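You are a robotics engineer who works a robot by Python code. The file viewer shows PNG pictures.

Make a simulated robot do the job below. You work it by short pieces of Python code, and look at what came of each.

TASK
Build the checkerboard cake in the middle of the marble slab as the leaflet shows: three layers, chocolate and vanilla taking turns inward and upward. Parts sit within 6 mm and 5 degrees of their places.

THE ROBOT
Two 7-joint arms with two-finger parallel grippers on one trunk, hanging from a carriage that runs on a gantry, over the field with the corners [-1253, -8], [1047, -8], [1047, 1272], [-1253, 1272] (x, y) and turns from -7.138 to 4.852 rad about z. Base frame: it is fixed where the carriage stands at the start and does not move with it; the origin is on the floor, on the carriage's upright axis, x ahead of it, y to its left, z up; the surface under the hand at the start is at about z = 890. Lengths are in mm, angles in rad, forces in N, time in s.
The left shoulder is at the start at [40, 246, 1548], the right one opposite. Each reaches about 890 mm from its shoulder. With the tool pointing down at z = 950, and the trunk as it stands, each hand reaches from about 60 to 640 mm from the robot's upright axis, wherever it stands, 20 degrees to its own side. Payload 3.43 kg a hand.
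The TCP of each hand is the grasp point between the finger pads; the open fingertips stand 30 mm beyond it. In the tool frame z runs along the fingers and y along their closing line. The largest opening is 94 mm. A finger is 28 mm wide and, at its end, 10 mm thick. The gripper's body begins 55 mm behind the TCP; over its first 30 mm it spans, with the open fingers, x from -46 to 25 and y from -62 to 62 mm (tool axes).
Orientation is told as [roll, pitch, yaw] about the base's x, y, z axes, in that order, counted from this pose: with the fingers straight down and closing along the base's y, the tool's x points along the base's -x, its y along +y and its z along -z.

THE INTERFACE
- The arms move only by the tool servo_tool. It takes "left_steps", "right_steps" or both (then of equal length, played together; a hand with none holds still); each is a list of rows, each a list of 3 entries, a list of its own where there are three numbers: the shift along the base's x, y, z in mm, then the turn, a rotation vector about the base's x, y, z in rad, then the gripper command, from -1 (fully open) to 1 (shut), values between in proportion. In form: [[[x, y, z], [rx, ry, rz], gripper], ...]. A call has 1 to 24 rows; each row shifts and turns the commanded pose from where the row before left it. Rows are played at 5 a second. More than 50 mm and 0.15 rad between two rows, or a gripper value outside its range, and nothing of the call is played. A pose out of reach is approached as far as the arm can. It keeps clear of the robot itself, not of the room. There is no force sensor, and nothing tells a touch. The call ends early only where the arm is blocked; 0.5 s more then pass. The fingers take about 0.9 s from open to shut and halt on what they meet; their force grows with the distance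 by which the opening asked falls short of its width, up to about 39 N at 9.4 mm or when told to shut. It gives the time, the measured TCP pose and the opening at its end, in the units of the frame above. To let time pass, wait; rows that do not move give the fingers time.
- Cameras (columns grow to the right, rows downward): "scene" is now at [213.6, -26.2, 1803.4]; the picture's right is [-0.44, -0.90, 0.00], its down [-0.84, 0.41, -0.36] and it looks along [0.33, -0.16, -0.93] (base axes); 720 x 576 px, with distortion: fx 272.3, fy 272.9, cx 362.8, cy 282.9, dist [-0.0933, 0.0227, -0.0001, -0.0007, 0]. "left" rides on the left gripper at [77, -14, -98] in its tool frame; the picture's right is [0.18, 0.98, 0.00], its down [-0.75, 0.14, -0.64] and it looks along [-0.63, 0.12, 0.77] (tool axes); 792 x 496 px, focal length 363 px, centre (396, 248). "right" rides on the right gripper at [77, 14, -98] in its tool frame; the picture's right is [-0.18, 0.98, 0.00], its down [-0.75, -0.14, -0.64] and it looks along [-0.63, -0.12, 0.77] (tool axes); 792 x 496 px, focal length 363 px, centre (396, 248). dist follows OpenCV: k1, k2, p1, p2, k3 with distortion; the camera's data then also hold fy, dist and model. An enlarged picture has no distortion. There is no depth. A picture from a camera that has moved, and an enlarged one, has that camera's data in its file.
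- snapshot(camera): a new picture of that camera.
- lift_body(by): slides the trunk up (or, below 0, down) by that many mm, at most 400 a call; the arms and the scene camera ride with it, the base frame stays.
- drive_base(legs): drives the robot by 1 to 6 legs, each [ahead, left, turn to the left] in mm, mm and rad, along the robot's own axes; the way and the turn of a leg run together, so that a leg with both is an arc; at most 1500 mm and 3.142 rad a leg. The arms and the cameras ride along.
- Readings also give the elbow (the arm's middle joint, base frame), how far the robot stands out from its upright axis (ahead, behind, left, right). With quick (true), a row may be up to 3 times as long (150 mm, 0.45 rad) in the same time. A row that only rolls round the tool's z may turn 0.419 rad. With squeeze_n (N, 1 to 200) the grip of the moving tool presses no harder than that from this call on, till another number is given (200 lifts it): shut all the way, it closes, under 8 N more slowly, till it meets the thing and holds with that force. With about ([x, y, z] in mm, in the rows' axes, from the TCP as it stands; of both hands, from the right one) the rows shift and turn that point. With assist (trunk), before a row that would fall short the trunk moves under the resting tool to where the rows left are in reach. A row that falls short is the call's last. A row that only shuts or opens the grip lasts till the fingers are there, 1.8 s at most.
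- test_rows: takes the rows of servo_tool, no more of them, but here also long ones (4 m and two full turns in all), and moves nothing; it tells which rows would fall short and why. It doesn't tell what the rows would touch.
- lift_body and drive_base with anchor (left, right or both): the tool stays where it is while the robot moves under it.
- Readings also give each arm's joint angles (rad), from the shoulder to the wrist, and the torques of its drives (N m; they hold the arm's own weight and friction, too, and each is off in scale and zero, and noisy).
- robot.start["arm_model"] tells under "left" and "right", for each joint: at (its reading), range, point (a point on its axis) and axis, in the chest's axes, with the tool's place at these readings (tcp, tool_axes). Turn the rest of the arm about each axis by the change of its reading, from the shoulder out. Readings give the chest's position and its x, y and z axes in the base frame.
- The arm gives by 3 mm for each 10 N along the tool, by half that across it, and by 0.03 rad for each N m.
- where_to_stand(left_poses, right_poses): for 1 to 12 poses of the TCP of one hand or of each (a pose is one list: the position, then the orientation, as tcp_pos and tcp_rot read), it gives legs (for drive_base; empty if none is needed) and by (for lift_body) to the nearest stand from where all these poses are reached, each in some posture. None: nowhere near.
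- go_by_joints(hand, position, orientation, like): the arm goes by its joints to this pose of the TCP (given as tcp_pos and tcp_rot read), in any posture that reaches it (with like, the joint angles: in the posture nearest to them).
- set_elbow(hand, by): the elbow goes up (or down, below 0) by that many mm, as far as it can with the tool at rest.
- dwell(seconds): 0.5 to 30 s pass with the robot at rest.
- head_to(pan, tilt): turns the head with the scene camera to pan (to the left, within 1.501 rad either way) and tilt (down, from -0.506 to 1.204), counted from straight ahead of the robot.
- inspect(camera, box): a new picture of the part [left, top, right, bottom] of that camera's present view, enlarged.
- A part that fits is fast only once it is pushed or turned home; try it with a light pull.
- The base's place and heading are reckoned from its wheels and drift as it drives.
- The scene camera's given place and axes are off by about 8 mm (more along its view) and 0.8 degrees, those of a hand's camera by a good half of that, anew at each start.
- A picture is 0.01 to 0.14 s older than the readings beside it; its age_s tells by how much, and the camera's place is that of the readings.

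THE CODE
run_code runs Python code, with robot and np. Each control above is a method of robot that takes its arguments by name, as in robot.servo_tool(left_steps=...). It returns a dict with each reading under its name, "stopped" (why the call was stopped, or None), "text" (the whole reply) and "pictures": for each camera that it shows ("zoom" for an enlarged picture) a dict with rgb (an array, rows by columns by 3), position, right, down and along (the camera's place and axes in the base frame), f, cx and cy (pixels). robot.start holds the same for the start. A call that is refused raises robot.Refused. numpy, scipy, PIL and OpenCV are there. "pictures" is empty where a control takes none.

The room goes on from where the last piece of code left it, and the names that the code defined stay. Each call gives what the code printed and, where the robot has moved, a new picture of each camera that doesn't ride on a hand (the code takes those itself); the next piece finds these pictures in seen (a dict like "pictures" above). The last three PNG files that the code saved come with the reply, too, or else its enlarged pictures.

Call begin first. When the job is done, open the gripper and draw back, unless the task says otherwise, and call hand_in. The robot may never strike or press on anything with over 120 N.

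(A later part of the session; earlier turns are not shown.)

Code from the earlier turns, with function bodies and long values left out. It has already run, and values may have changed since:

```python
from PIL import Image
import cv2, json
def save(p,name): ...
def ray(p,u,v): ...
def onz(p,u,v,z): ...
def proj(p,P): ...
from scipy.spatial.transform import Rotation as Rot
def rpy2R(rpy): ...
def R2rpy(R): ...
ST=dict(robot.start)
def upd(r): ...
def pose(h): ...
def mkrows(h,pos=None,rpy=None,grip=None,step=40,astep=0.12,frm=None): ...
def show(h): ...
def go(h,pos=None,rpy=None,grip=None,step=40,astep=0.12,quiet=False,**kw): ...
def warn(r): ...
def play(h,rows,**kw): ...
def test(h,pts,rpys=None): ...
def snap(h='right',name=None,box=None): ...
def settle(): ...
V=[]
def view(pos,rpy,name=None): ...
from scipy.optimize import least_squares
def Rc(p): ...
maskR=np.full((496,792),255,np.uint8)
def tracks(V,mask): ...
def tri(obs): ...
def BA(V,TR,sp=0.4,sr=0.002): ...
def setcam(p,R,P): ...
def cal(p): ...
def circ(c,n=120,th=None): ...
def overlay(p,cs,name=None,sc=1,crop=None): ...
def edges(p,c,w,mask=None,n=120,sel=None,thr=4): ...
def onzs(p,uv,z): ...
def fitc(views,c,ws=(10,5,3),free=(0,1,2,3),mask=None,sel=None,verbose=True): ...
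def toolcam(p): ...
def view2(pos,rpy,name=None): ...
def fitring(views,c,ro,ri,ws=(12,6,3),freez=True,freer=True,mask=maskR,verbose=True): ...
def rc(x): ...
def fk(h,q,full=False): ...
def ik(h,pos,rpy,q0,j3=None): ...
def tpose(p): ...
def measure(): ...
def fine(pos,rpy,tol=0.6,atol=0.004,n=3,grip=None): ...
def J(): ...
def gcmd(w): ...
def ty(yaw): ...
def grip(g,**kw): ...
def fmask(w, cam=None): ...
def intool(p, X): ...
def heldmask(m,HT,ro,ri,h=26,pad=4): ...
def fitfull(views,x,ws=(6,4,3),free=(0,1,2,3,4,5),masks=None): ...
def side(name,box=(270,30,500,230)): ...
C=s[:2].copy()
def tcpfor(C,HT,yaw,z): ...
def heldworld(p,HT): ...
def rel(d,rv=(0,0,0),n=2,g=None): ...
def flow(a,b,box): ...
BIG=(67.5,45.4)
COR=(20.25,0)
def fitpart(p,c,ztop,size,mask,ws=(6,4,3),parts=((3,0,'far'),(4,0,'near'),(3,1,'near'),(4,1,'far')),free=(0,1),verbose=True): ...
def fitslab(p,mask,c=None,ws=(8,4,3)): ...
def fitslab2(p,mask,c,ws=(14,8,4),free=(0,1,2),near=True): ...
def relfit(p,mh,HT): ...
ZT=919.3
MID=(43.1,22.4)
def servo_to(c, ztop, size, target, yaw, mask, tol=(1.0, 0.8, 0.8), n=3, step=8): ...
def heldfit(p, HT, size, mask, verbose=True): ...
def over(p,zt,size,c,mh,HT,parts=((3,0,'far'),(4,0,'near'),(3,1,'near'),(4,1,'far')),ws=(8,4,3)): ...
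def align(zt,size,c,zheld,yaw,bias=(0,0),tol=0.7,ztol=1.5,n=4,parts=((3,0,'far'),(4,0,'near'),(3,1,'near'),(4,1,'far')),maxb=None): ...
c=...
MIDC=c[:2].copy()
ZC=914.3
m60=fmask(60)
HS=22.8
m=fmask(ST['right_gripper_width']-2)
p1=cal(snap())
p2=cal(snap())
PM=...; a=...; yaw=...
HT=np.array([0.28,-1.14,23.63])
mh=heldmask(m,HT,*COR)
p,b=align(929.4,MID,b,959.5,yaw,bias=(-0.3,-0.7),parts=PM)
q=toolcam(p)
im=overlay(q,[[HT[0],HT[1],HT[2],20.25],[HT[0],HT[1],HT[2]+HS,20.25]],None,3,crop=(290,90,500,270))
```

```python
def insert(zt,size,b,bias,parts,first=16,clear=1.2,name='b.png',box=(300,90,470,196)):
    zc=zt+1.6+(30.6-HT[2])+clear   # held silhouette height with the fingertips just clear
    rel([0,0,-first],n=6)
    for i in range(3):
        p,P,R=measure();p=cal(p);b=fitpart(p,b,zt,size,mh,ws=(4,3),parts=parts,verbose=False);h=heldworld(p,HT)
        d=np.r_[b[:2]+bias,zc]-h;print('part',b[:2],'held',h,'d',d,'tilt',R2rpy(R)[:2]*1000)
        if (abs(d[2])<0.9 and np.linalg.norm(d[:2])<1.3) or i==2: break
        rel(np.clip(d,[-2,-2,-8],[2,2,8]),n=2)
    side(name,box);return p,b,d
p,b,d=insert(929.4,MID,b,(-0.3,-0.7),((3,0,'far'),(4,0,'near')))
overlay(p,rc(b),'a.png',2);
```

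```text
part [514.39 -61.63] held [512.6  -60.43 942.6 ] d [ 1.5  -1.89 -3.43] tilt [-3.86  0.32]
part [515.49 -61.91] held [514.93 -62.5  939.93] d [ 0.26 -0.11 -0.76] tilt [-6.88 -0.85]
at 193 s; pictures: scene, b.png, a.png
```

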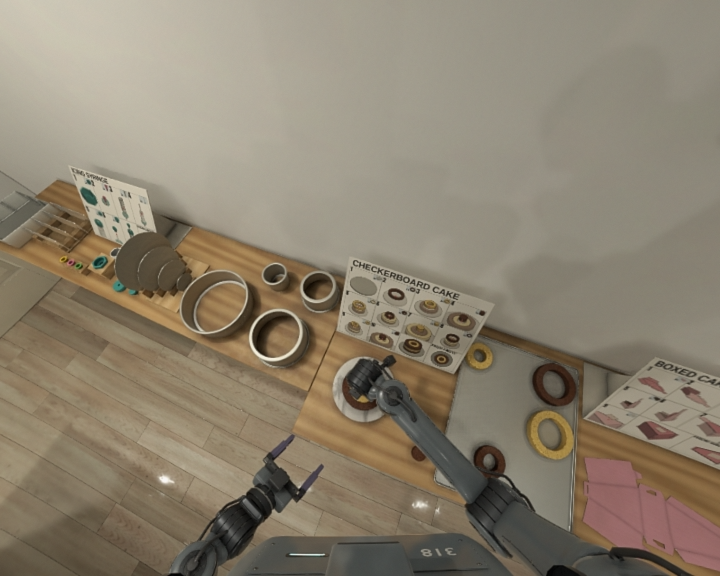

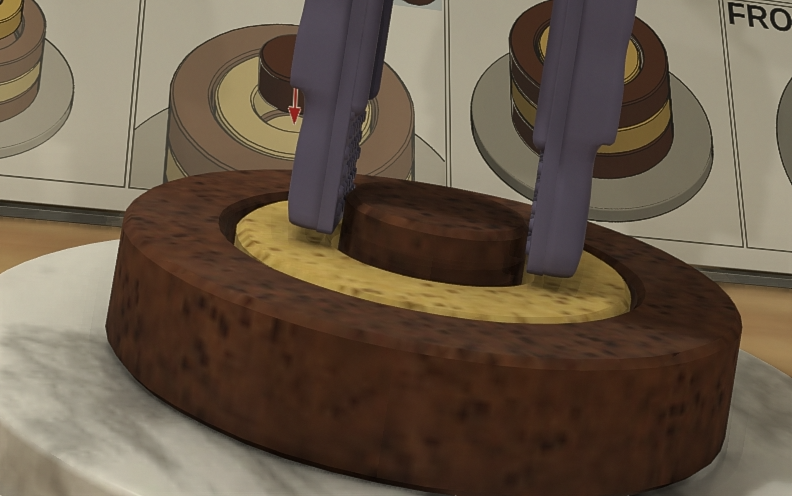

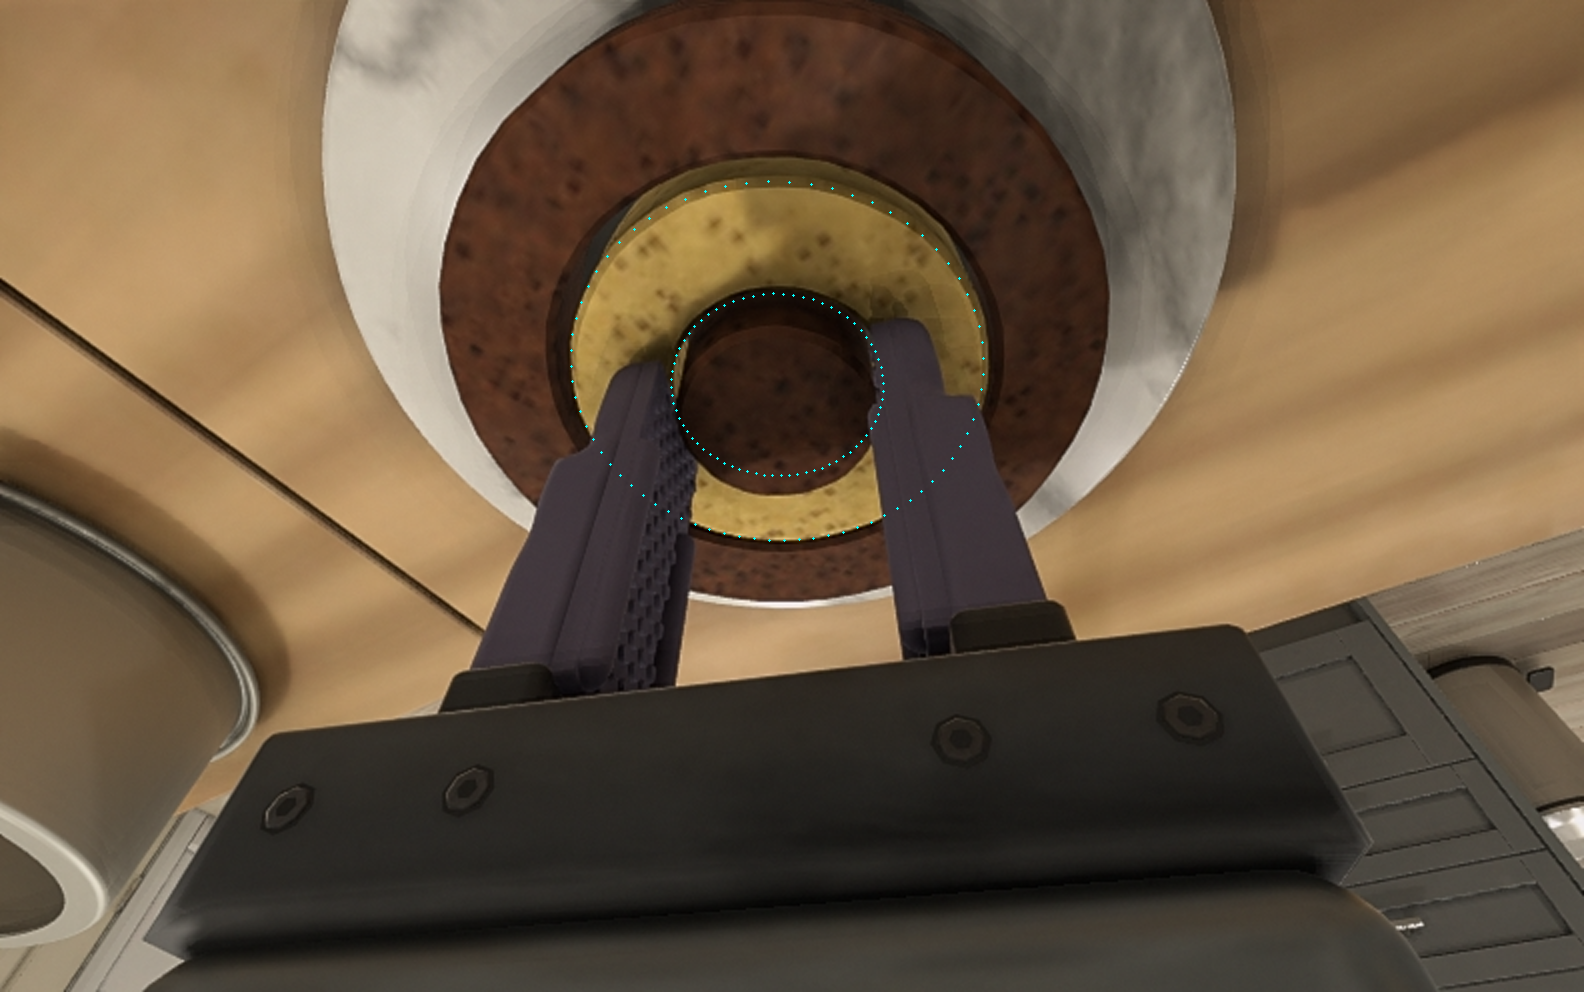

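```python
grip(gcmd(52))
rel([0,0,35],n=4)
def layer(zt,poses,name='a.png',cc=None,n=3):
    global C
    out=[]
    for pos,yw in poses:
        go('right',pos,[0,0,yw],grip=-1,squeeze_n=200,quiet=True)
        p,P,R=measure();p=cal(p)
        mm=maskR.copy();cv2.fillConvexPoly(mm,cv2.convexHull(proj(p,np.vstack([circ([C[0],C[1],z,73]) for z in(905,zt+2)])).astype(np.int32)),0)
        a=fitc([p],[C[0],C[1],904.35,100],ws=(8,4,3),free=(0,1),mask=mm,sel='far',verbose=False)[:2]
        b=fitpart(p,a+[1,1],zt,BIG,maskR,parts=((3,0,'far'),(3,1,'near')),ws=(5,3,2),verbose=False);cs=[[a[0],a[1],904.35,100]]+rc(b);o=[b[:2]-a]
        if n>1:
            c=fitpart(p,b,zt,MID,maskR,parts=((3,0,'far'),(4,0,'near')),ws=(5,3,2),verbose=False);cs+=rc(c);o.append(c[:2]-a)
        if n>2:
            d=fitpart(p,c,zt,COR,maskR,parts=((3,0,'far'),),ws=(4,3,2),verbose=False);cs.append(d[:4]);o.append(d[:2]-a)
        print('slab',a,'offsets',*o);out.append((p,cs))
    p,cs=out[-1];u,v=proj(p,[C[0],C[1],zt])[0].astype(int)
    overlay(p,cs,name,3,crop=(max(0,u-190),max(0,v-190),u+190,v+130));return out
o=layer(929.4,[([525,-70,1020],1.2),([470,-70,1020],0.5)])
z=side('b.png',(270,40,500,184))
```

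```text
width 52.0
slab [512.61 -64.15] offsets [0.79 0.61] [1.19 2.03] [2.67 3.4 ]
slab [512.96 -63.74] offsets [1.38 0.48] [1.46 1.8 ] [3.47 2.28]
at 199 s; pictures: scene, a.png, b.png
```

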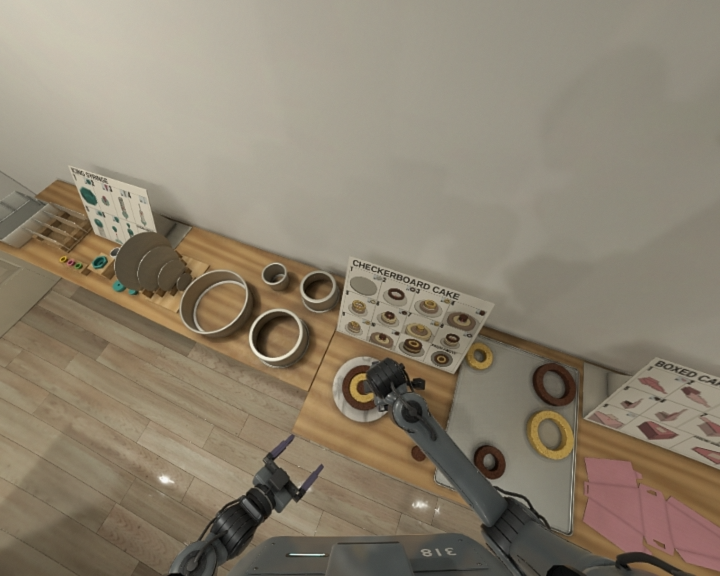

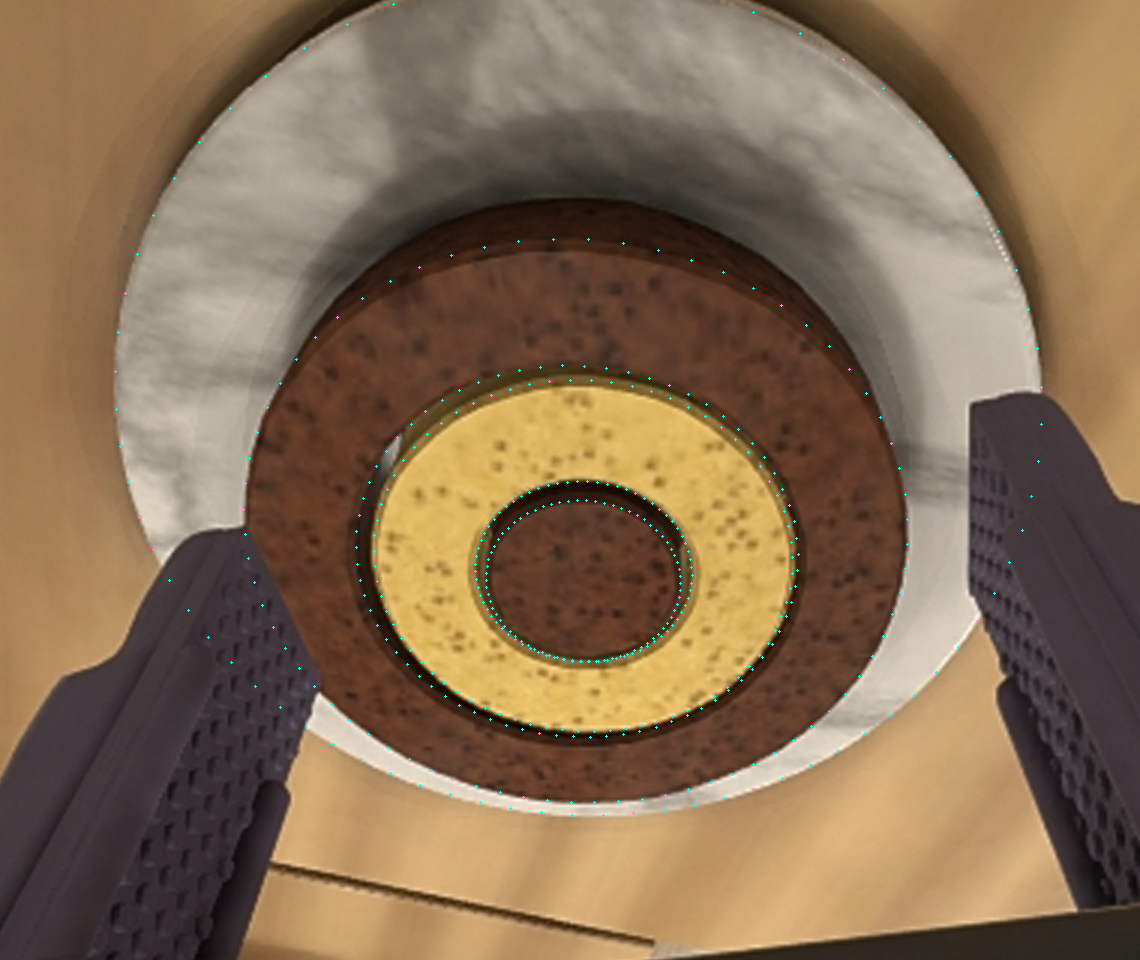

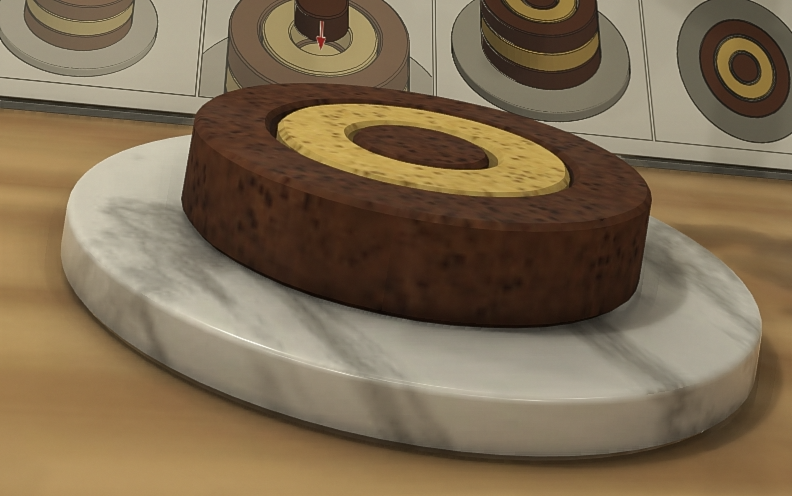

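```python
CT=toolcam(V[3])['position']
def topview(zt,hc=225,yaw=0.6,pitch=0.45,name='a.png',n=3):
    rpy=[0,pitch,yaw];pos=np.array([C[0],C[1],zt+hc])-rpy2R(rpy)@CT
    r=go('right',pos,rpy,grip=-1,step=25,astep=0.1);J()
    p,P,R=measure();p=cal(p);print('cam',p['position'])
    a=fitc([p],[C[0],C[1],904.35,100],ws=(8,4,3),free=(0,1),mask=maskR,sel=None)[:2]
    b=fitc([p],[a[0]+1,a[1]+1,zt,67.5],ws=(5,3),free=(0,1,3),mask=maskR,sel=None)
    u,v=proj(p,[C[0],C[1],zt])[0]
    z=snap(box=[u-150,max(0,v-94),u+150,max(0,v-94)+188]);z=cal(z)
    cs=[[a[0],a[1],904.35,100],b]
    print('big',b[:2]-a)
    return p,z,a,b
p,z,a,b=topview(929.4)
c=fitc([z],[a[0]+1.3,a[1]+1.9,929.4,43.1],ws=(6,4),free=(0,1,3));c2=fitc([z],[c[0],c[1],929.4,22.4],ws=(3,3),free=(0,1,3));d=fitc([z],[a[0]+3,a[1]+2.8,929.4,20.25],ws=(4,3),free=(0,1,3))
print(c[:2]-a,c2[:2]-a,d[:2]-a)
overlay(p,[[a[0],a[1],904.35,100],b],'a.png');overlay(z,[c,c2,d],'b.png',2);
```

```text
right [551.2, -63.3, 1030.2] [0.002, 0.459, 0.593] w 93.6 elbow [258.9, 3.2, 1228.0] t 200.8
j [0.323, -0.005, -1.204, 1.443, 0.073, -1.943, -0.73] base [397.7, 229.3, -1.195] chest z 1546.5
cam [ 516.87  -64.   1153.38]
fit [513.58 -63.49 904.35 100.  ] n 85 med 0.19
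fit [514.42 -63.04 929.4   67.57] n 104 med 0.13
big [0.84 0.45]
fit [514.06 -61.78 929.4   43.57] n 120 med 0.09
fit [514.08 -61.91 929.4   22.44] n 111 med 0.1
fit [516.11 -60.95 929.4   20.45] n 97 med 0.19
[0.48 1.71] [0.5  1.58] [2.53 2.53]
at 201 s; pictures: scene, a.png, b.png
```

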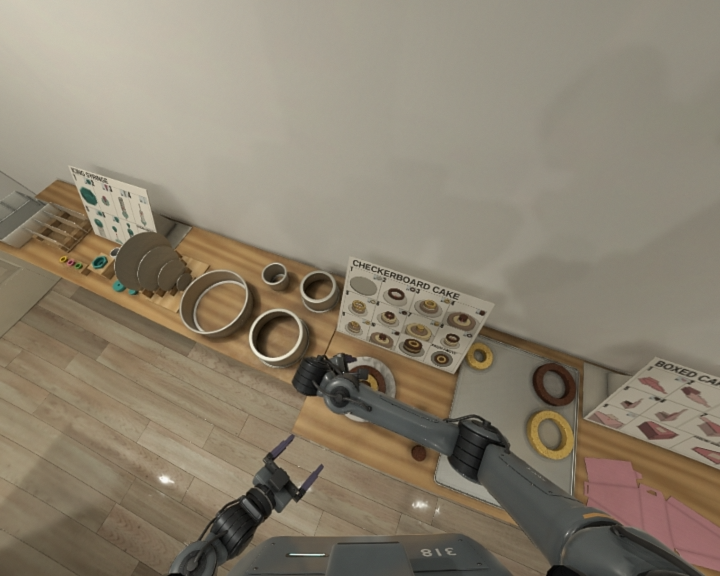

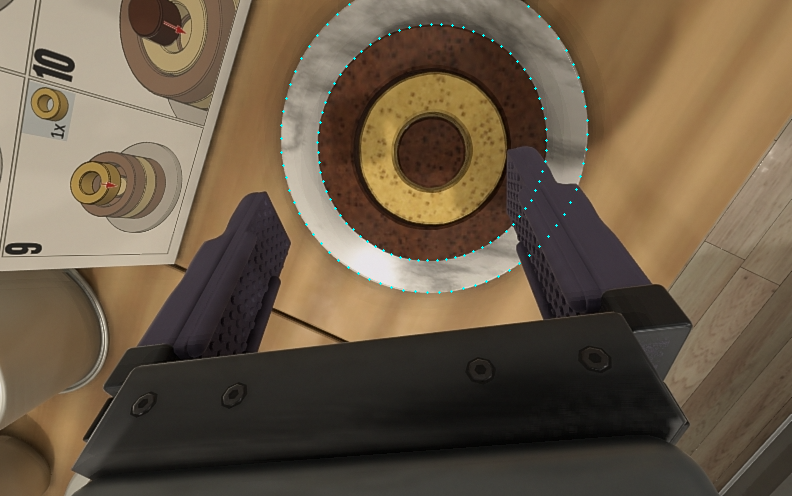

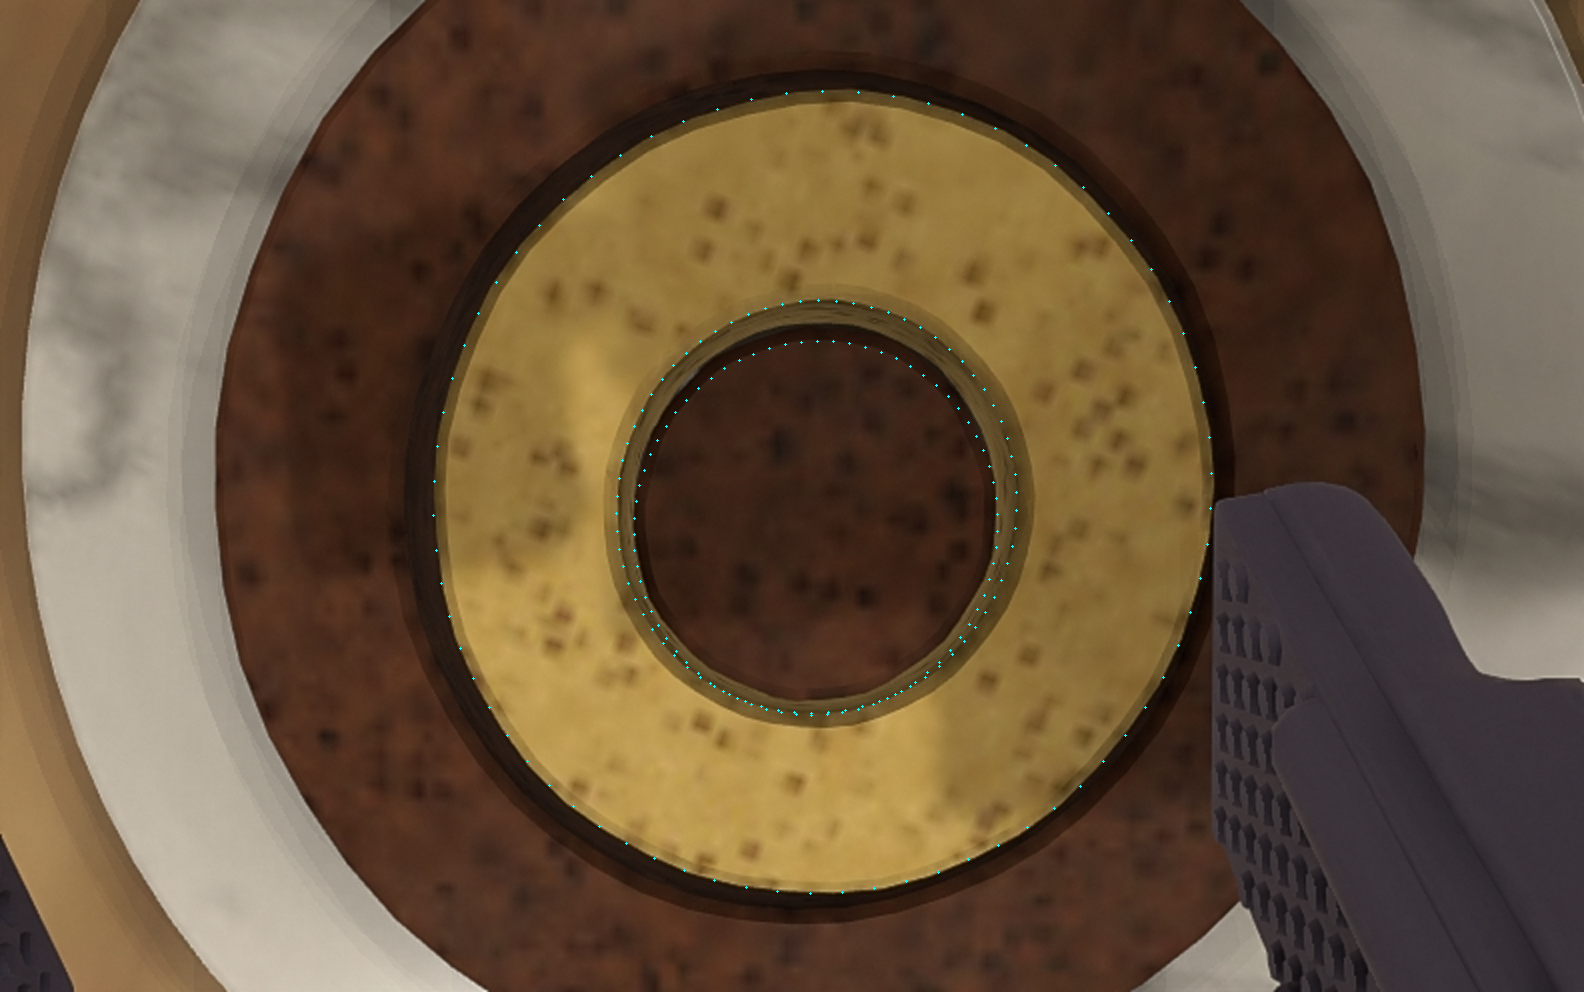

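```python
go('right',[450,-60,1020],[0,0,0.6],step=30,astep=0.1)
go('right',[280,-120,1010],[0,0,0.0]);go('right',[190,-220,1005],[0,0,-0.5],grip=gcmd(44));J()
r=upd(robot.drive_base(legs=[[0,0,-0.5]]));warn(r);show('right');J()
yaw=-1.1;c=np.array([-73,-129.5]);G=c+56.6*ty(yaw);m44=fmask(44)
go('right',[G[0],G[1],975],[0,0,yaw],step=25);J()
p,P,R=measure();p=cal(p)
b=fitpart(p,c,ZT,BIG,m44,ws=(16,10,5,3))
overlay(p,rc(b),'a.png');show('right')
```

```text
right [447.6, -58.8, 1020.8] [-0.002, -0.001, 0.602] w 93.6 elbow [139.9, 128.2, 1215.6] t 202.8
right [279.5, -121.4, 1009.1] [0.003, -0.006, -0.001] w 93.6 elbow [135.9, 209.3, 1229.3] t 204.5
right [194.4, -219.5, 1007.3] [-0.003, 0.007, -0.505] w 43.6 elbow [174.2, 137.5, 1208.3] t 205.9
j [-0.213, -0.033, 0.257, 1.836, 0.274, -1.627, -1.222] base [397.7, 229.3, -1.195] chest z 1546.5
right [1.6, -61.2, 1006.8] [-0.005, 0.007, -1.012] w 43.6 elbow [159.0, 262.0, 1209.5] t 207.8
j [-0.213, -0.031, 0.257, 1.834, 0.274, -1.623, -1.222] base [401.1, 228.3, -1.705] chest z 1546.5
right [-21.6, -104.7, 975.2] [0.005, 0.002, -1.103] w 43.6 elbow [149.9, 208.5, 1206.7] t 208.8
j [-0.052, -0.028, 0.311, 1.6, 0.279, -1.545, -1.192] base [401.1, 228.3, -1.705] chest z 1546.5
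part [ -72.62 -129.75  919.3    67.5    45.4 ] [97, 56, 50, 69] med 0.14
right [-21.4, -104.6, 975.3] [0.004, 0.0, -1.103] w 43.6 elbow [148.3, 208.7, 1208.2] t 209.3
at 209 s; pictures: scene, a.png
```

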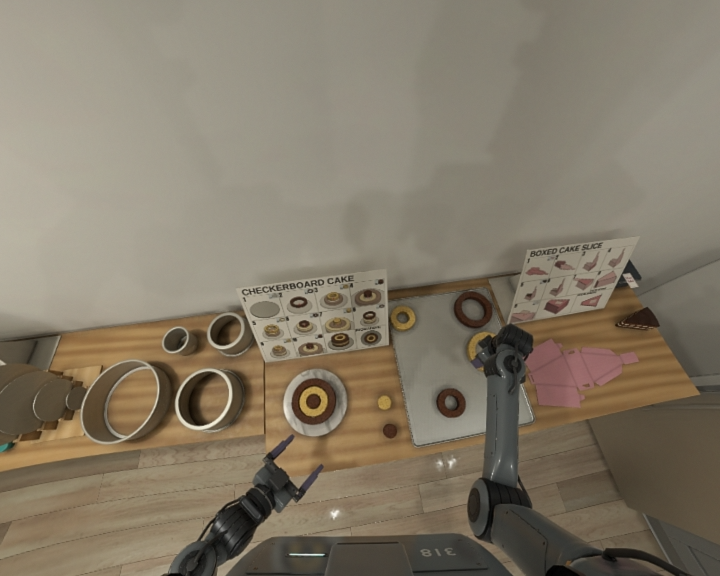

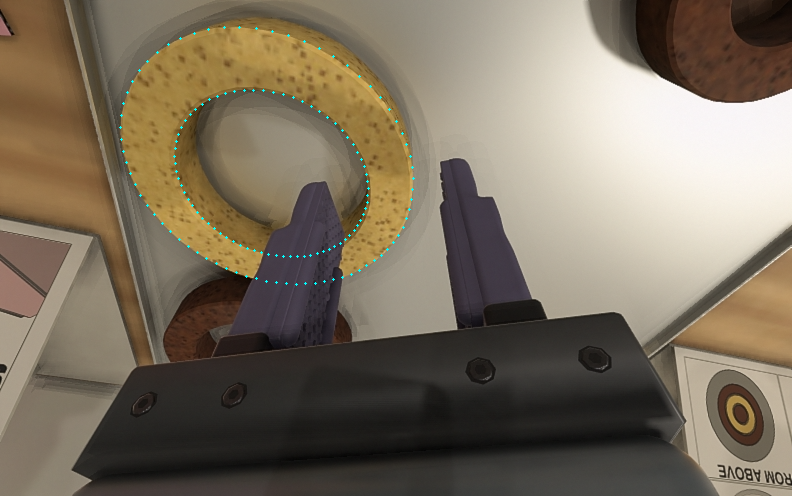

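```python
p,b=servo_to(b,ZT,BIG,(0.2,-56.6,36),yaw,m44,tol=(2,2,3),n=1)
p,b=servo_to(b,ZT,BIG,(0.2,-56.6,12),yaw,m44,tol=(1.5,1.2,1.2),n=3,step=6)
grip(1.0,squeeze_n=14);m=fmask(23.4)
p1=cal(snap());HT=heldfit(p1,np.array([0.2,-56.6,12]),BIG,m)
rel([0,0,25],n=4);settle()
p2=cal(snap());HT=heldfit(p2,HT,BIG,m);save(p2,'c.png');print(HT)
if 21<ST['right_gripper_width']<26 and abs(HT[2]-12)<2.5:
    go('right',[0,-50,1010],[0,0,yaw],step=20)
    r=upd(robot.drive_base(legs=[[0,0,0.51]]));warn(r);show('right');J()
    go('right',[220,-70,1010],[0,0,-0.1],step=30)
    go('right',[400,-40,1010],[0,0,0.8],step=30)
    yaw=0.9
    go('right',tcpfor(C,HT,yaw,1005),[0,0,yaw],step=30);J()
    p,P,R=measure();p=cal(p);mh=heldmask(m,HT,*BIG)
    a=fitc([p],[C[0],C[1],904.35,100],ws=(14,8,4,3),free=(0,1),mask=mh,sel=None)[:2]
    b=fitpart(p,a+[0.8,0.5],929.4,BIG,mh,ws=(5,3),parts=((3,0,'far'),(3,1,'near')));print(b[:2]-a,heldworld(p,HT))
    overlay(p,rc(b)+[[a[0],a[1],904.35,100]],'a.png')
```

```text
part [ -72.62 -129.87  919.19] in tool [  0.89 -58.28  57.24] mrad [-2.16  4.83  3.07]
part [ -74.63 -129.07  919.09] in tool [ -0.12 -56.4   35.55] mrad [-2.77 -4.73  3.81]
part [ -74.64 -129.14  919.09] in tool [ -0.2  -56.44  35.55] mrad [-2.9  -4.72  3.9 ]
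part [ -74.27 -127.91  918.71] in tool [ -0.11 -55.72  12.  ] mrad [ 5.12  0.16 -4.23]
width 23.1
part [ -0.05  56.35 -11.92  67.5   45.4 ] [68, 38, 43, 56] med 0.17
part [ -0.05  56.37 -11.92  67.5   45.4 ] [67, 35, 43, 58] med 0.17
[ -0.05 -56.37  11.92]
right [1.9, -48.2, 1012.6] [-0.002, -0.005, -1.105] w 23.1 elbow [171.3, 271.7, 1211.4] t 219.1
right [190.6, -210.7, 1010.9] [0.0, -0.004, -0.584] w 23.1 elbow [178.8, 150.1, 1208.4] t 221.0
j [-0.241, -0.059, 0.291, 1.876, 0.267, -1.628, -1.164] base [398.2, 227.6, -1.185] chest z 1546.5
right [219.5, -69.9, 1009.7] [-0.001, 0.001, -0.099] w 23.1 elbow [155.9, 277.8, 1264.1] t 222.4
right [399.4, -37.9, 1010.5] [0.006, -0.002, 0.798] w 23.1 elbow [101.7, 165.5, 1222.9] t 224.4
right [471.7, -31.8, 1004.2] [-0.005, 0.004, 0.901] w 23.1 elbow [144.6, 119.7, 1214.8] t 225.4
j [-0.185, 0.155, -0.7, 1.85, -0.173, -1.606, -1.199] base [398.2, 227.6, -1.185] chest z 1546.5
fit [513.09 -63.35 904.35 100.  ] n 36 med 0.13
part [514.28 -62.87 929.4   67.5   45.4 ] [32, 51] med 0.16
[1.19 0.47] [515.21 -65.07 992.09]
at 226 s; pictures: scene, c.png, a.png
```

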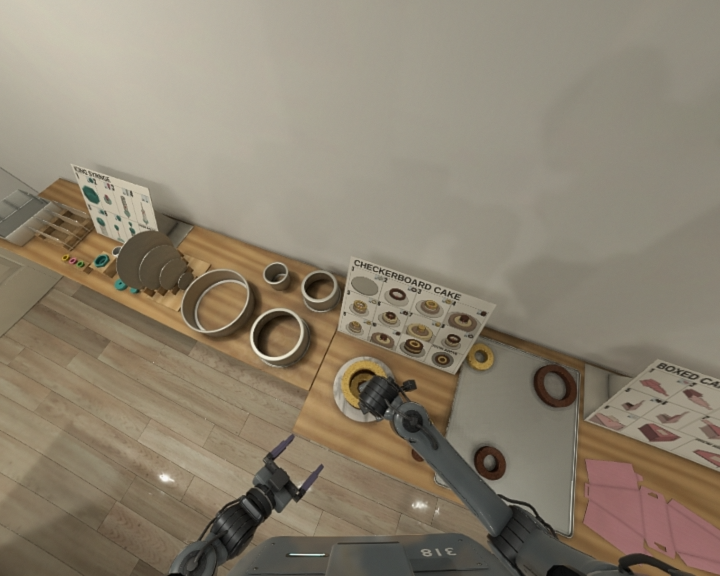

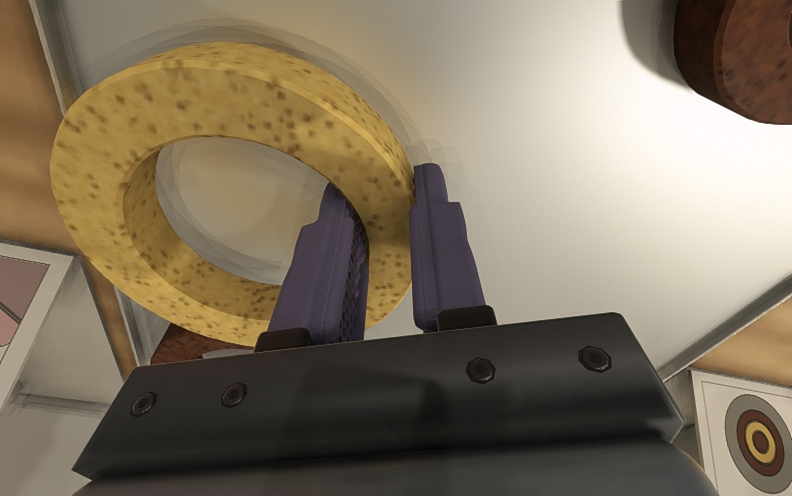

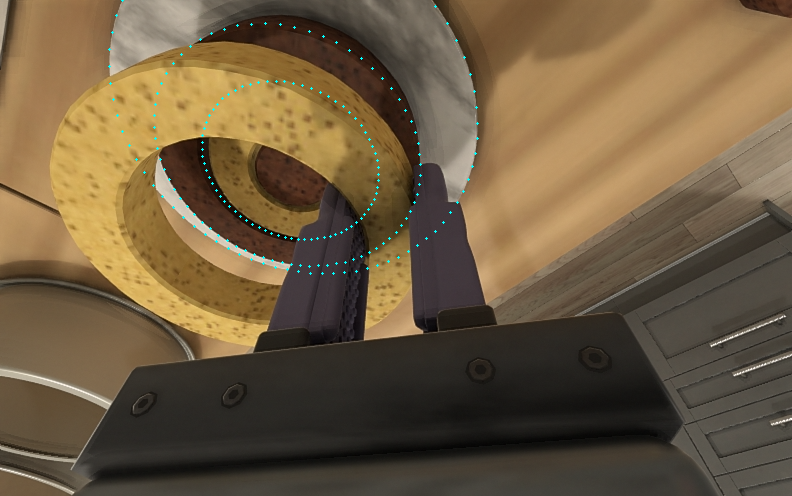

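```python
def stackfit(p,c,circles,mask,ws=(5,3,2.5),freez=True):
    x=np.array([c[0],c[1],0.])
    for w in ws:
        E=[(edges(p,[x[0]+dx,x[1]+dy,z+x[2],r],w,mask,sel=sel,n=240),dx,dy,z,r) for dx,dy,z,r,sel in circles]
        def res(y):
            return np.r_[np.concatenate([np.linalg.norm(onzs(p,e,z+y[2])[:,:2]-y[:2]-[dx,dy],axis=1)-r for e,dx,dy,z,r in E if len(e)]),y[2]*(0.3 if freez else 30)]
        s=least_squares(res,x,loss='cauchy',f_scale=0.3);x=s.x
    return x,[len(e[0]) for e in E],np.median(abs(res(x))).round(2)
REF1=[(0,0,904.35,100,'far'),(0,0,904.35,100,'near'),(0.85,0.45,906.6,67.5,'near'),(0.5,1.65,929.4,43.2,'far')]
def align2(ref,zheld,yaw,bias=(0,0),tol=0.7,ztol=1.0,n=4,atol=0.008,lift=0):
    global C
    for i in range(n+1):
        p,P,R=measure();p=cal(p)
        x,cnt,med=stackfit(p,C,ref,mh);h=heldworld(p,HT)
        if np.linalg.norm(x[:2]-C)>4: print('fit jumped',x);return p,x,None
        d=np.r_[x[:2]+bias,zheld+x[2]]-h;a=Rot.from_matrix(rpy2R([0,0,yaw])@R.T).as_rotvec()
        print('ref',x,cnt,med,'held',h,'d',d,'mrad',a*1000)
        if i==n or (np.linalg.norm(d[:2])<tol and abs(d[2])<ztol and np.linalg.norm(a[:2])<atol): break
        a=a*0.7;d=d+(R-Rot.from_rotvec(a).as_matrix()@R)@HT
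        rel(d,a,n=int(np.ceil(np.linalg.norm(d)/8)))
    return p,x,d
C=a.copy()
rel([-1.5,1.5,-25],n=4)
p,x,d=align2(REF1,958.5,yaw,bias=(0.3,0.1))
overlay(p,[[x[0]+dx,x[1]+dy,z+x[2],r] for dx,dy,z,r,s in REF1],'a.png');z=side('b.png',(270,60,500,204))
```

```text
ref [513.47 -63.45   1.37] [41, 4, 62, 69] 0.17 held [513.58 -64.85 968.74] d [ 0.2   1.5  -8.86] mrad [5.72 3.52 0.76]
ref [514.2  -64.37  -0.84] [44, 4, 55, 53] 0.17 held [514.56 -64.24 957.64] d [-0.05 -0.03  0.02] mrad [-5.1  -2.12  0.53]
at 229 s; pictures: scene, a.png, b.png
```

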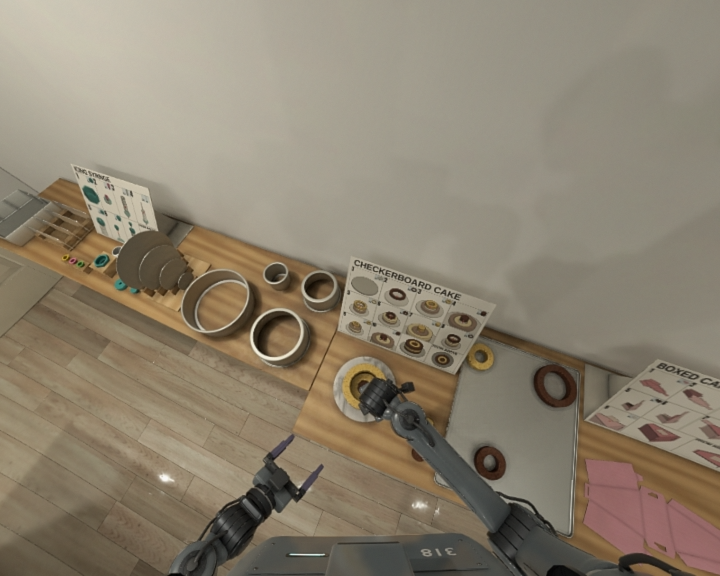

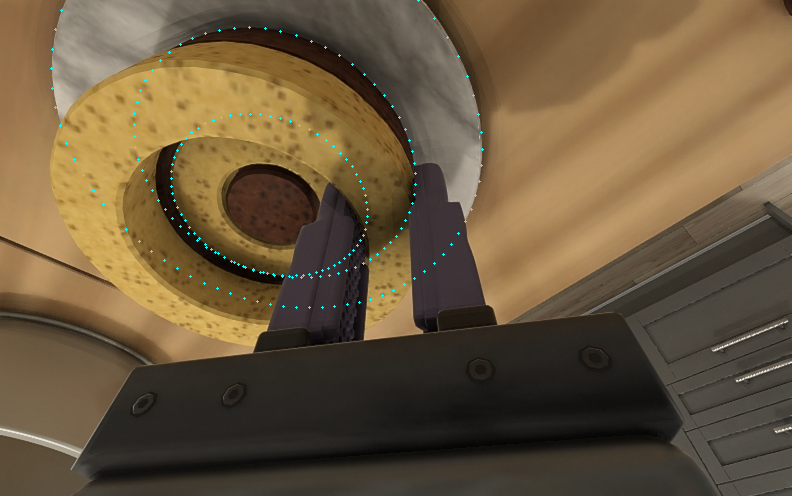

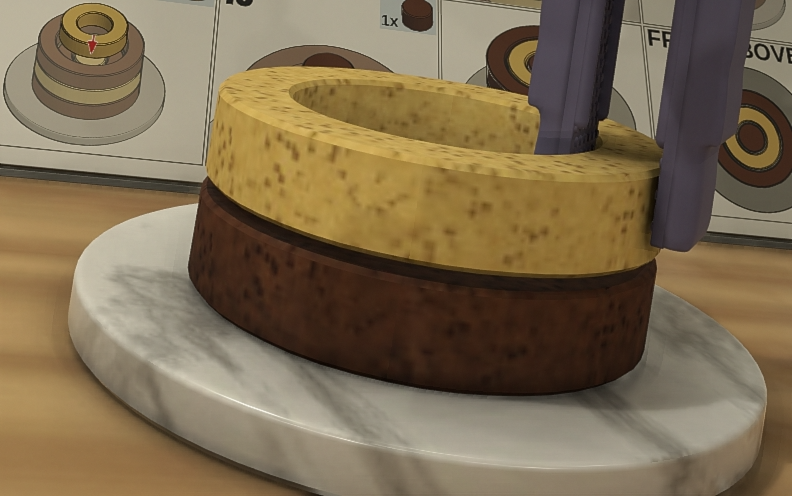

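```python
p,x,d=align2(REF1,956.1,yaw,bias=(0.3,0.1),tol=1.0,ztol=0.7,n=3,atol=0.012)
z=side('b.png',(270,60,500,204))
if d is not None and np.linalg.norm(d[:2])<1.2 and d[2]>-1.5:
    grip(gcmd(40)); z=side('c.png',(270,60,500,204))
    rel([0,0,45],n=5)
    go('right',[480,-50,1040],[0,0,0.8],grip=-1,squeeze_n=200)
    p,z,a,b=topview(955.4,hc=205);overlay(p,[[a[0],a[1],904.35,100],b],'a.png')
```

```text
ref [514.23 -64.46  -0.93] [44, 3, 56, 52] 0.17 held [514.56 -64.36 957.64] d [-0.03 -0.   -2.48] mrad [-5.03 -2.05  0.58]
ref [514.28 -64.74   0.84] [43, 5, 53, 33] 0.17 held [514.32 -64.33 957.71] d [ 0.26 -0.31 -0.77] mrad [3.56 3.86 0.89]
ref [514.34 -63.65   0.98] [43, 4, 53, 27] 0.16 held [514.48 -63.17 957.41] d [ 0.16 -0.39 -0.33] mrad [ 3.18  0.96 -0.27]
width 39.9
right [481.8, -49.7, 1037.9] [0.003, 0.001, 0.802] w 93.7 elbow [162.5, 116.2, 1208.6] t 234.7
right [547.3, -58.7, 1039.3] [0.005, 0.454, 0.603] w 93.7 elbow [256.1, -4.5, 1229.7] t 236.5
j [0.325, 0.014, -1.222, 1.492, 0.113, -1.974, -0.756] base [398.2, 227.6, -1.185] chest z 1546.1
cam [ 514.46  -60.54 1161.87]
fit [514.21 -63.61 904.35 100.  ] n 88 med 0.01
fit [514.12 -62.94 955.4   67.46] n 105 med 0.12
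big [-0.1   0.67]
at 237 s; pictures: scene, b.png, c.png, a.png
```

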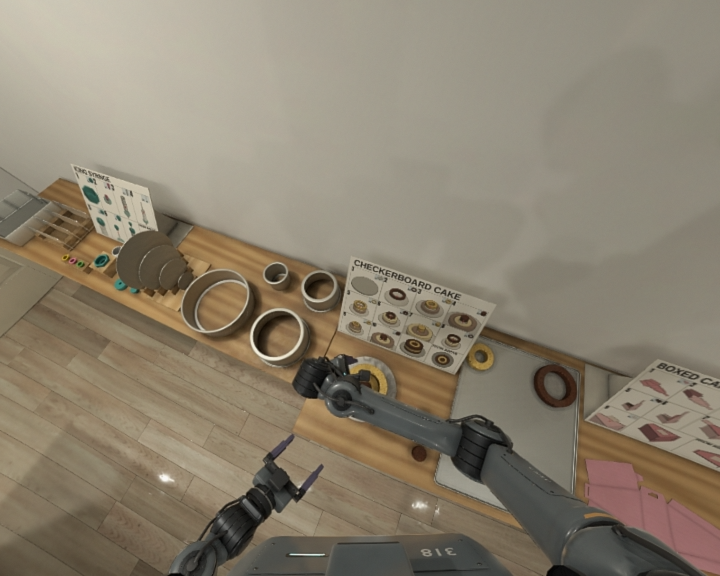

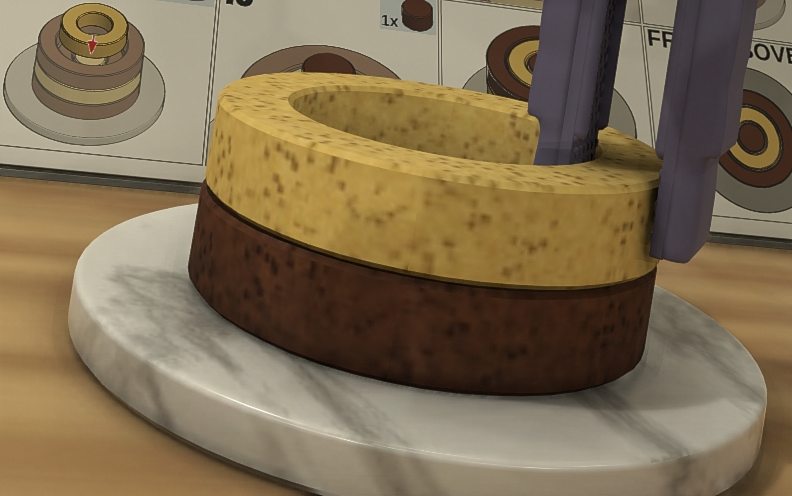

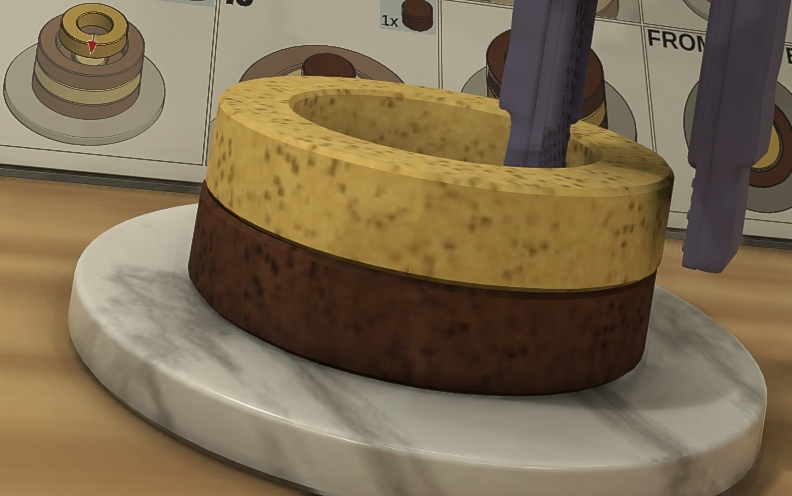

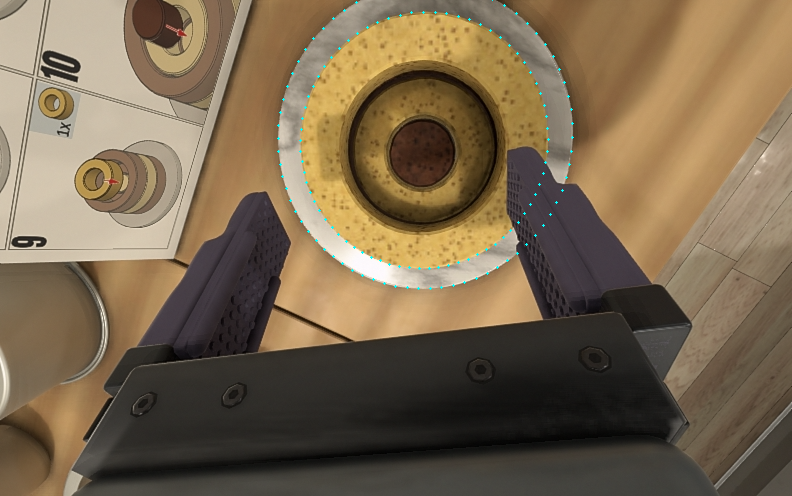

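```python
L2big=b[:2]-a
go('right',[450,-60,1035],[0,0,0.6],step=30,astep=0.1)
go('right',[260,-125,1005],[0,0,0.1]);J()
r=upd(robot.drive_base(legs=[[0,0,-0.6]]));warn(r);show('right');J()
yaw=-0.45
go('right',[94,5,985],[0,0,yaw],step=25);J()
p,P,R=measure();p=cal(p)
b=fitpart(p,[94,5],ZT,MID,maskR,ws=(16,10,5,3));overlay(p,rc(b),'c.png')
p,b=servo_to(b,ZT,MID,(0.3,-1.1,35),yaw,maskR,tol=(1.5,1.0,1.5),n=3)
J();overlay(p,rc(b),'a.png');
```

```text
right [450.1, -61.1, 1035.7] [0.004, 0.003, 0.597] w 93.7 elbow [136.6, 115.9, 1211.8] t 238.6
right [260.1, -122.9, 1002.1] [-0.003, -0.006, 0.097] w 93.7 elbow [145.5, 217.6, 1234.6] t 240.3
j [-0.473, -0.014, 0.003, 2.023, 0.236, -1.545, -1.529] base [398.2, 227.6, -1.185] chest z 1546.6
right [85.9, 18.2, 1002.3] [-0.004, -0.004, -0.504] w 93.7 elbow [182.7, 363.8, 1230.3] t 242.4
j [-0.475, -0.01, 0.0, 2.023, 0.237, -1.545, -1.527] base [399.5, 226.8, -1.793] chest z 1546.6
right [93.6, 5.5, 984.8] [-0.003, -0.002, -0.449] w 93.7 elbow [178.5, 354.1, 1225.9] t 243.0
j [-0.435, -0.005, -0.024, 1.946, 0.215, -1.508, -1.532] base [399.5, 226.8, -1.793] chest z 1546.6
part [ 94.96   6.47 919.3   43.1   22.4 ] [121, 69, 55, 80] med 0.12
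part [ 94.73   6.52 919.8 ] in tool [-0.37  0.35 65.79] mrad [3.01 0.97 2.57]
part [ 94.76   6.5  918.86] in tool [-0.18 -1.61 36.14] mrad [-4.13  1.65 -5.69]
j [-0.419, -0.028, -0.003, 1.854, 0.194, -1.436, -1.545] base [399.5, 226.8, -1.793] chest z 1546.6
at 246 s; pictures: scene, c.png, a.png
```

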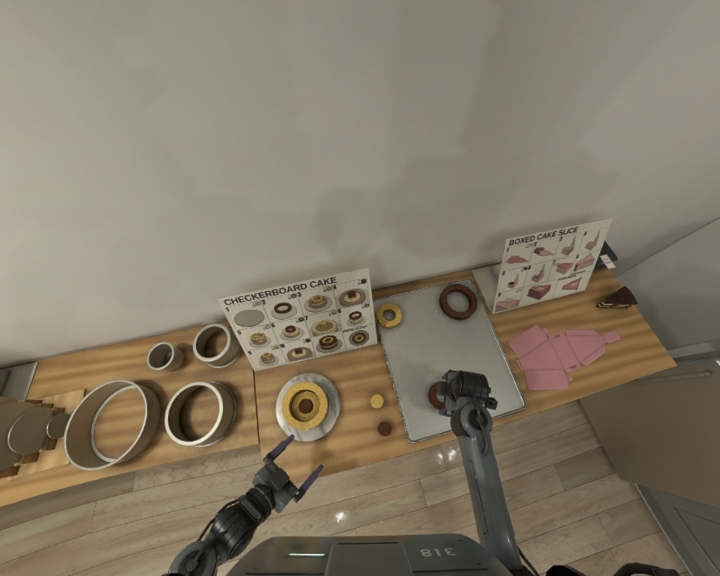

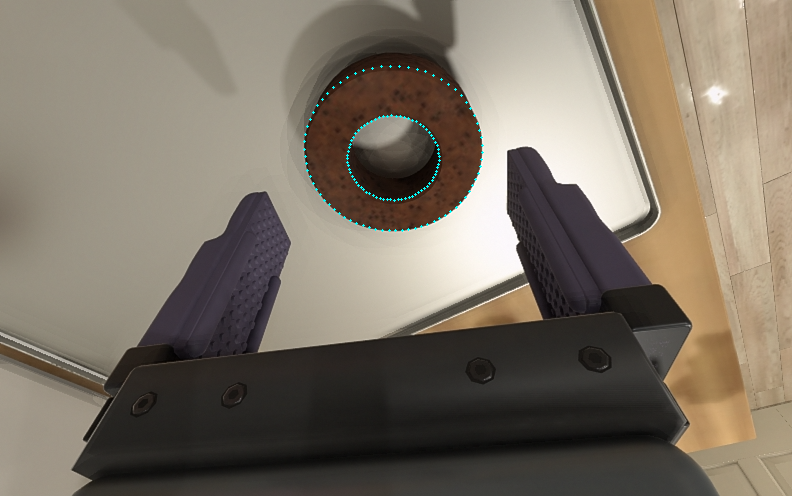

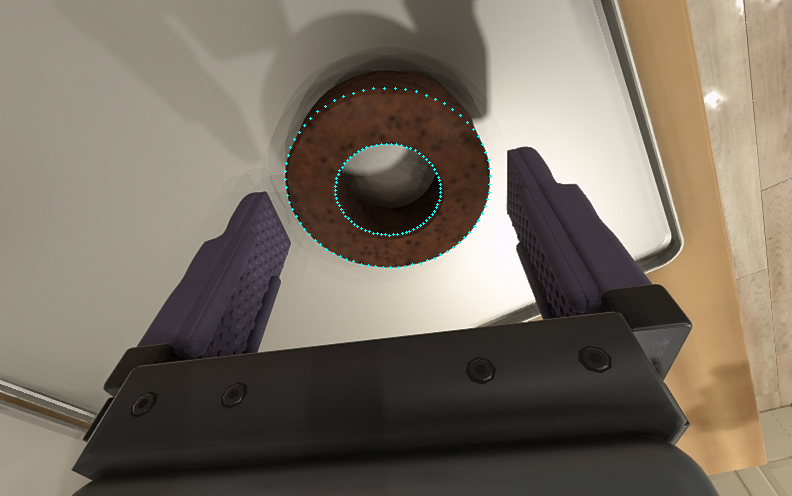

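```python
def pickup(b,zt,size,yaw,mask,wexp,sq=14,ztool=23.3):
    global HT,m,mh
    p,b=servo_to(b,zt,size,(0.3,-1.1,ztool),yaw,mask,tol=(1.5,1.6,0.9),n=3,step=4)
    grip(1.0,squeeze_n=sq);m=fmask(ST['right_gripper_width']-1)
    p1=cal(snap());HT=heldfit(p1,np.array([0.3,-1.1,ztool]),size,m)
    rel([0,0,20],n=4);settle()
    p2=cal(snap());HT=heldfit(p2,HT,size,m);save(p2,'c.png');print('HT',HT,ST['right_gripper_width']);mh=heldmask(m,HT,*size)
    return abs(ST['right_gripper_width']-wexp)<2.5 and abs(HT[2]-ztool)<2.5
ok=pickup(b,ZT,MID,yaw,maskR,85.6)
if ok:
    go('right',[94,5,1010],[0,0,yaw],step=15)
    r=upd(robot.drive_base(legs=[[0,0,0.6]]));warn(r);show('right');J()
    go('right',[380,-80,1025],[0,0,0.7],step=25,astep=0.1)
    yaw=1.2
    go('right',[514,-63,1022],[0,0,yaw],step=25,astep=0.1);J()
    p,P,R=measure();p=cal(p)
    a=fitc([p],[C[0],C[1],904.35,100],ws=(14,8,4,3),free=(0,1),mask=mh,sel=None)[:2];C=a.copy()
    REF2=[(0,0,904.35,100,'far'),(0,0,904.35,100,'near'),(*L2big,955.4,67.5,'far'),(*L2big,955.4,45.4,'near')]
    x,cnt,med=stackfit(p,C,REF2,mh);print(x,cnt,med,heldworld(p,HT))
    overlay(p,[[x[0]+dx,x[1]+dy,z+x[2],r] for dx,dy,z,r,s in REF2]+[[*heldworld(p,HT),43.1]],'a.png');z=side('b.png',(270,90,500,234))
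```

```text
part [ 94.74   6.52 918.83] in tool [-0.09 -1.49 36.19] mrad [-3.95  1.77 -5.52]
part [ 94.     5.55 918.68] in tool [ 0.01 -1.23 21.7 ] mrad [ 3.49 -4.41  0.75]
part [ 93.35   5.13 918.49] in tool [ 0.03 -1.02 24.43] mrad [-6.45 -2.7   1.24]
part [ 94.75   4.9  918.64] in tool [ 1.07 -1.47 22.36] mrad [3.68 3.75 2.05]
width 86.2
part [  0.98   1.05 -22.52  43.1   22.4 ] [75, 73, 55, 48] med 0.12
part [  0.94   1.   -22.51  43.1   22.4 ] [75, 70, 58, 91] med 0.1
HT [ 0.94 -1.   22.51] 86.2
right [95.4, 3.7, 1008.0] [0.002, 0.003, -0.452] w 86.2 elbow [167.1, 357.3, 1226.6] t 254.8
right [272.7, -130.7, 1009.8] [0.002, 0.004, 0.147] w 86.2 elbow [135.9, 205.7, 1225.4] t 256.9
j [-0.438, 0.021, -0.04, 2.014, 0.195, -1.578, -1.489] base [394.7, 226.4, -1.189] chest z 1546.6
right [380.5, -79.5, 1021.6] [-0.002, 0.001, 0.704] w 86.2 elbow [112.5, 166.1, 1221.4] t 258.5
right [515.6, -63.2, 1023.3] [0.006, -0.003, 1.194] w 86.2 elbow [196.4, 103.5, 1207.2] t 260.1
j [-0.073, 0.035, -0.677, 1.752, -0.155, -1.679, -1.552] base [394.7, 226.4, -1.187] chest z 1546.6
fit [514.48 -63.96 904.35 100.  ] n 35 med 0.16
[514.44 -63.92  -0.39] [70, 0, 75, 54] 0.12 [ 515.25  -64.27 1000.82]
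at 261 s; pictures: scene, c.png, a.png, b.png
```

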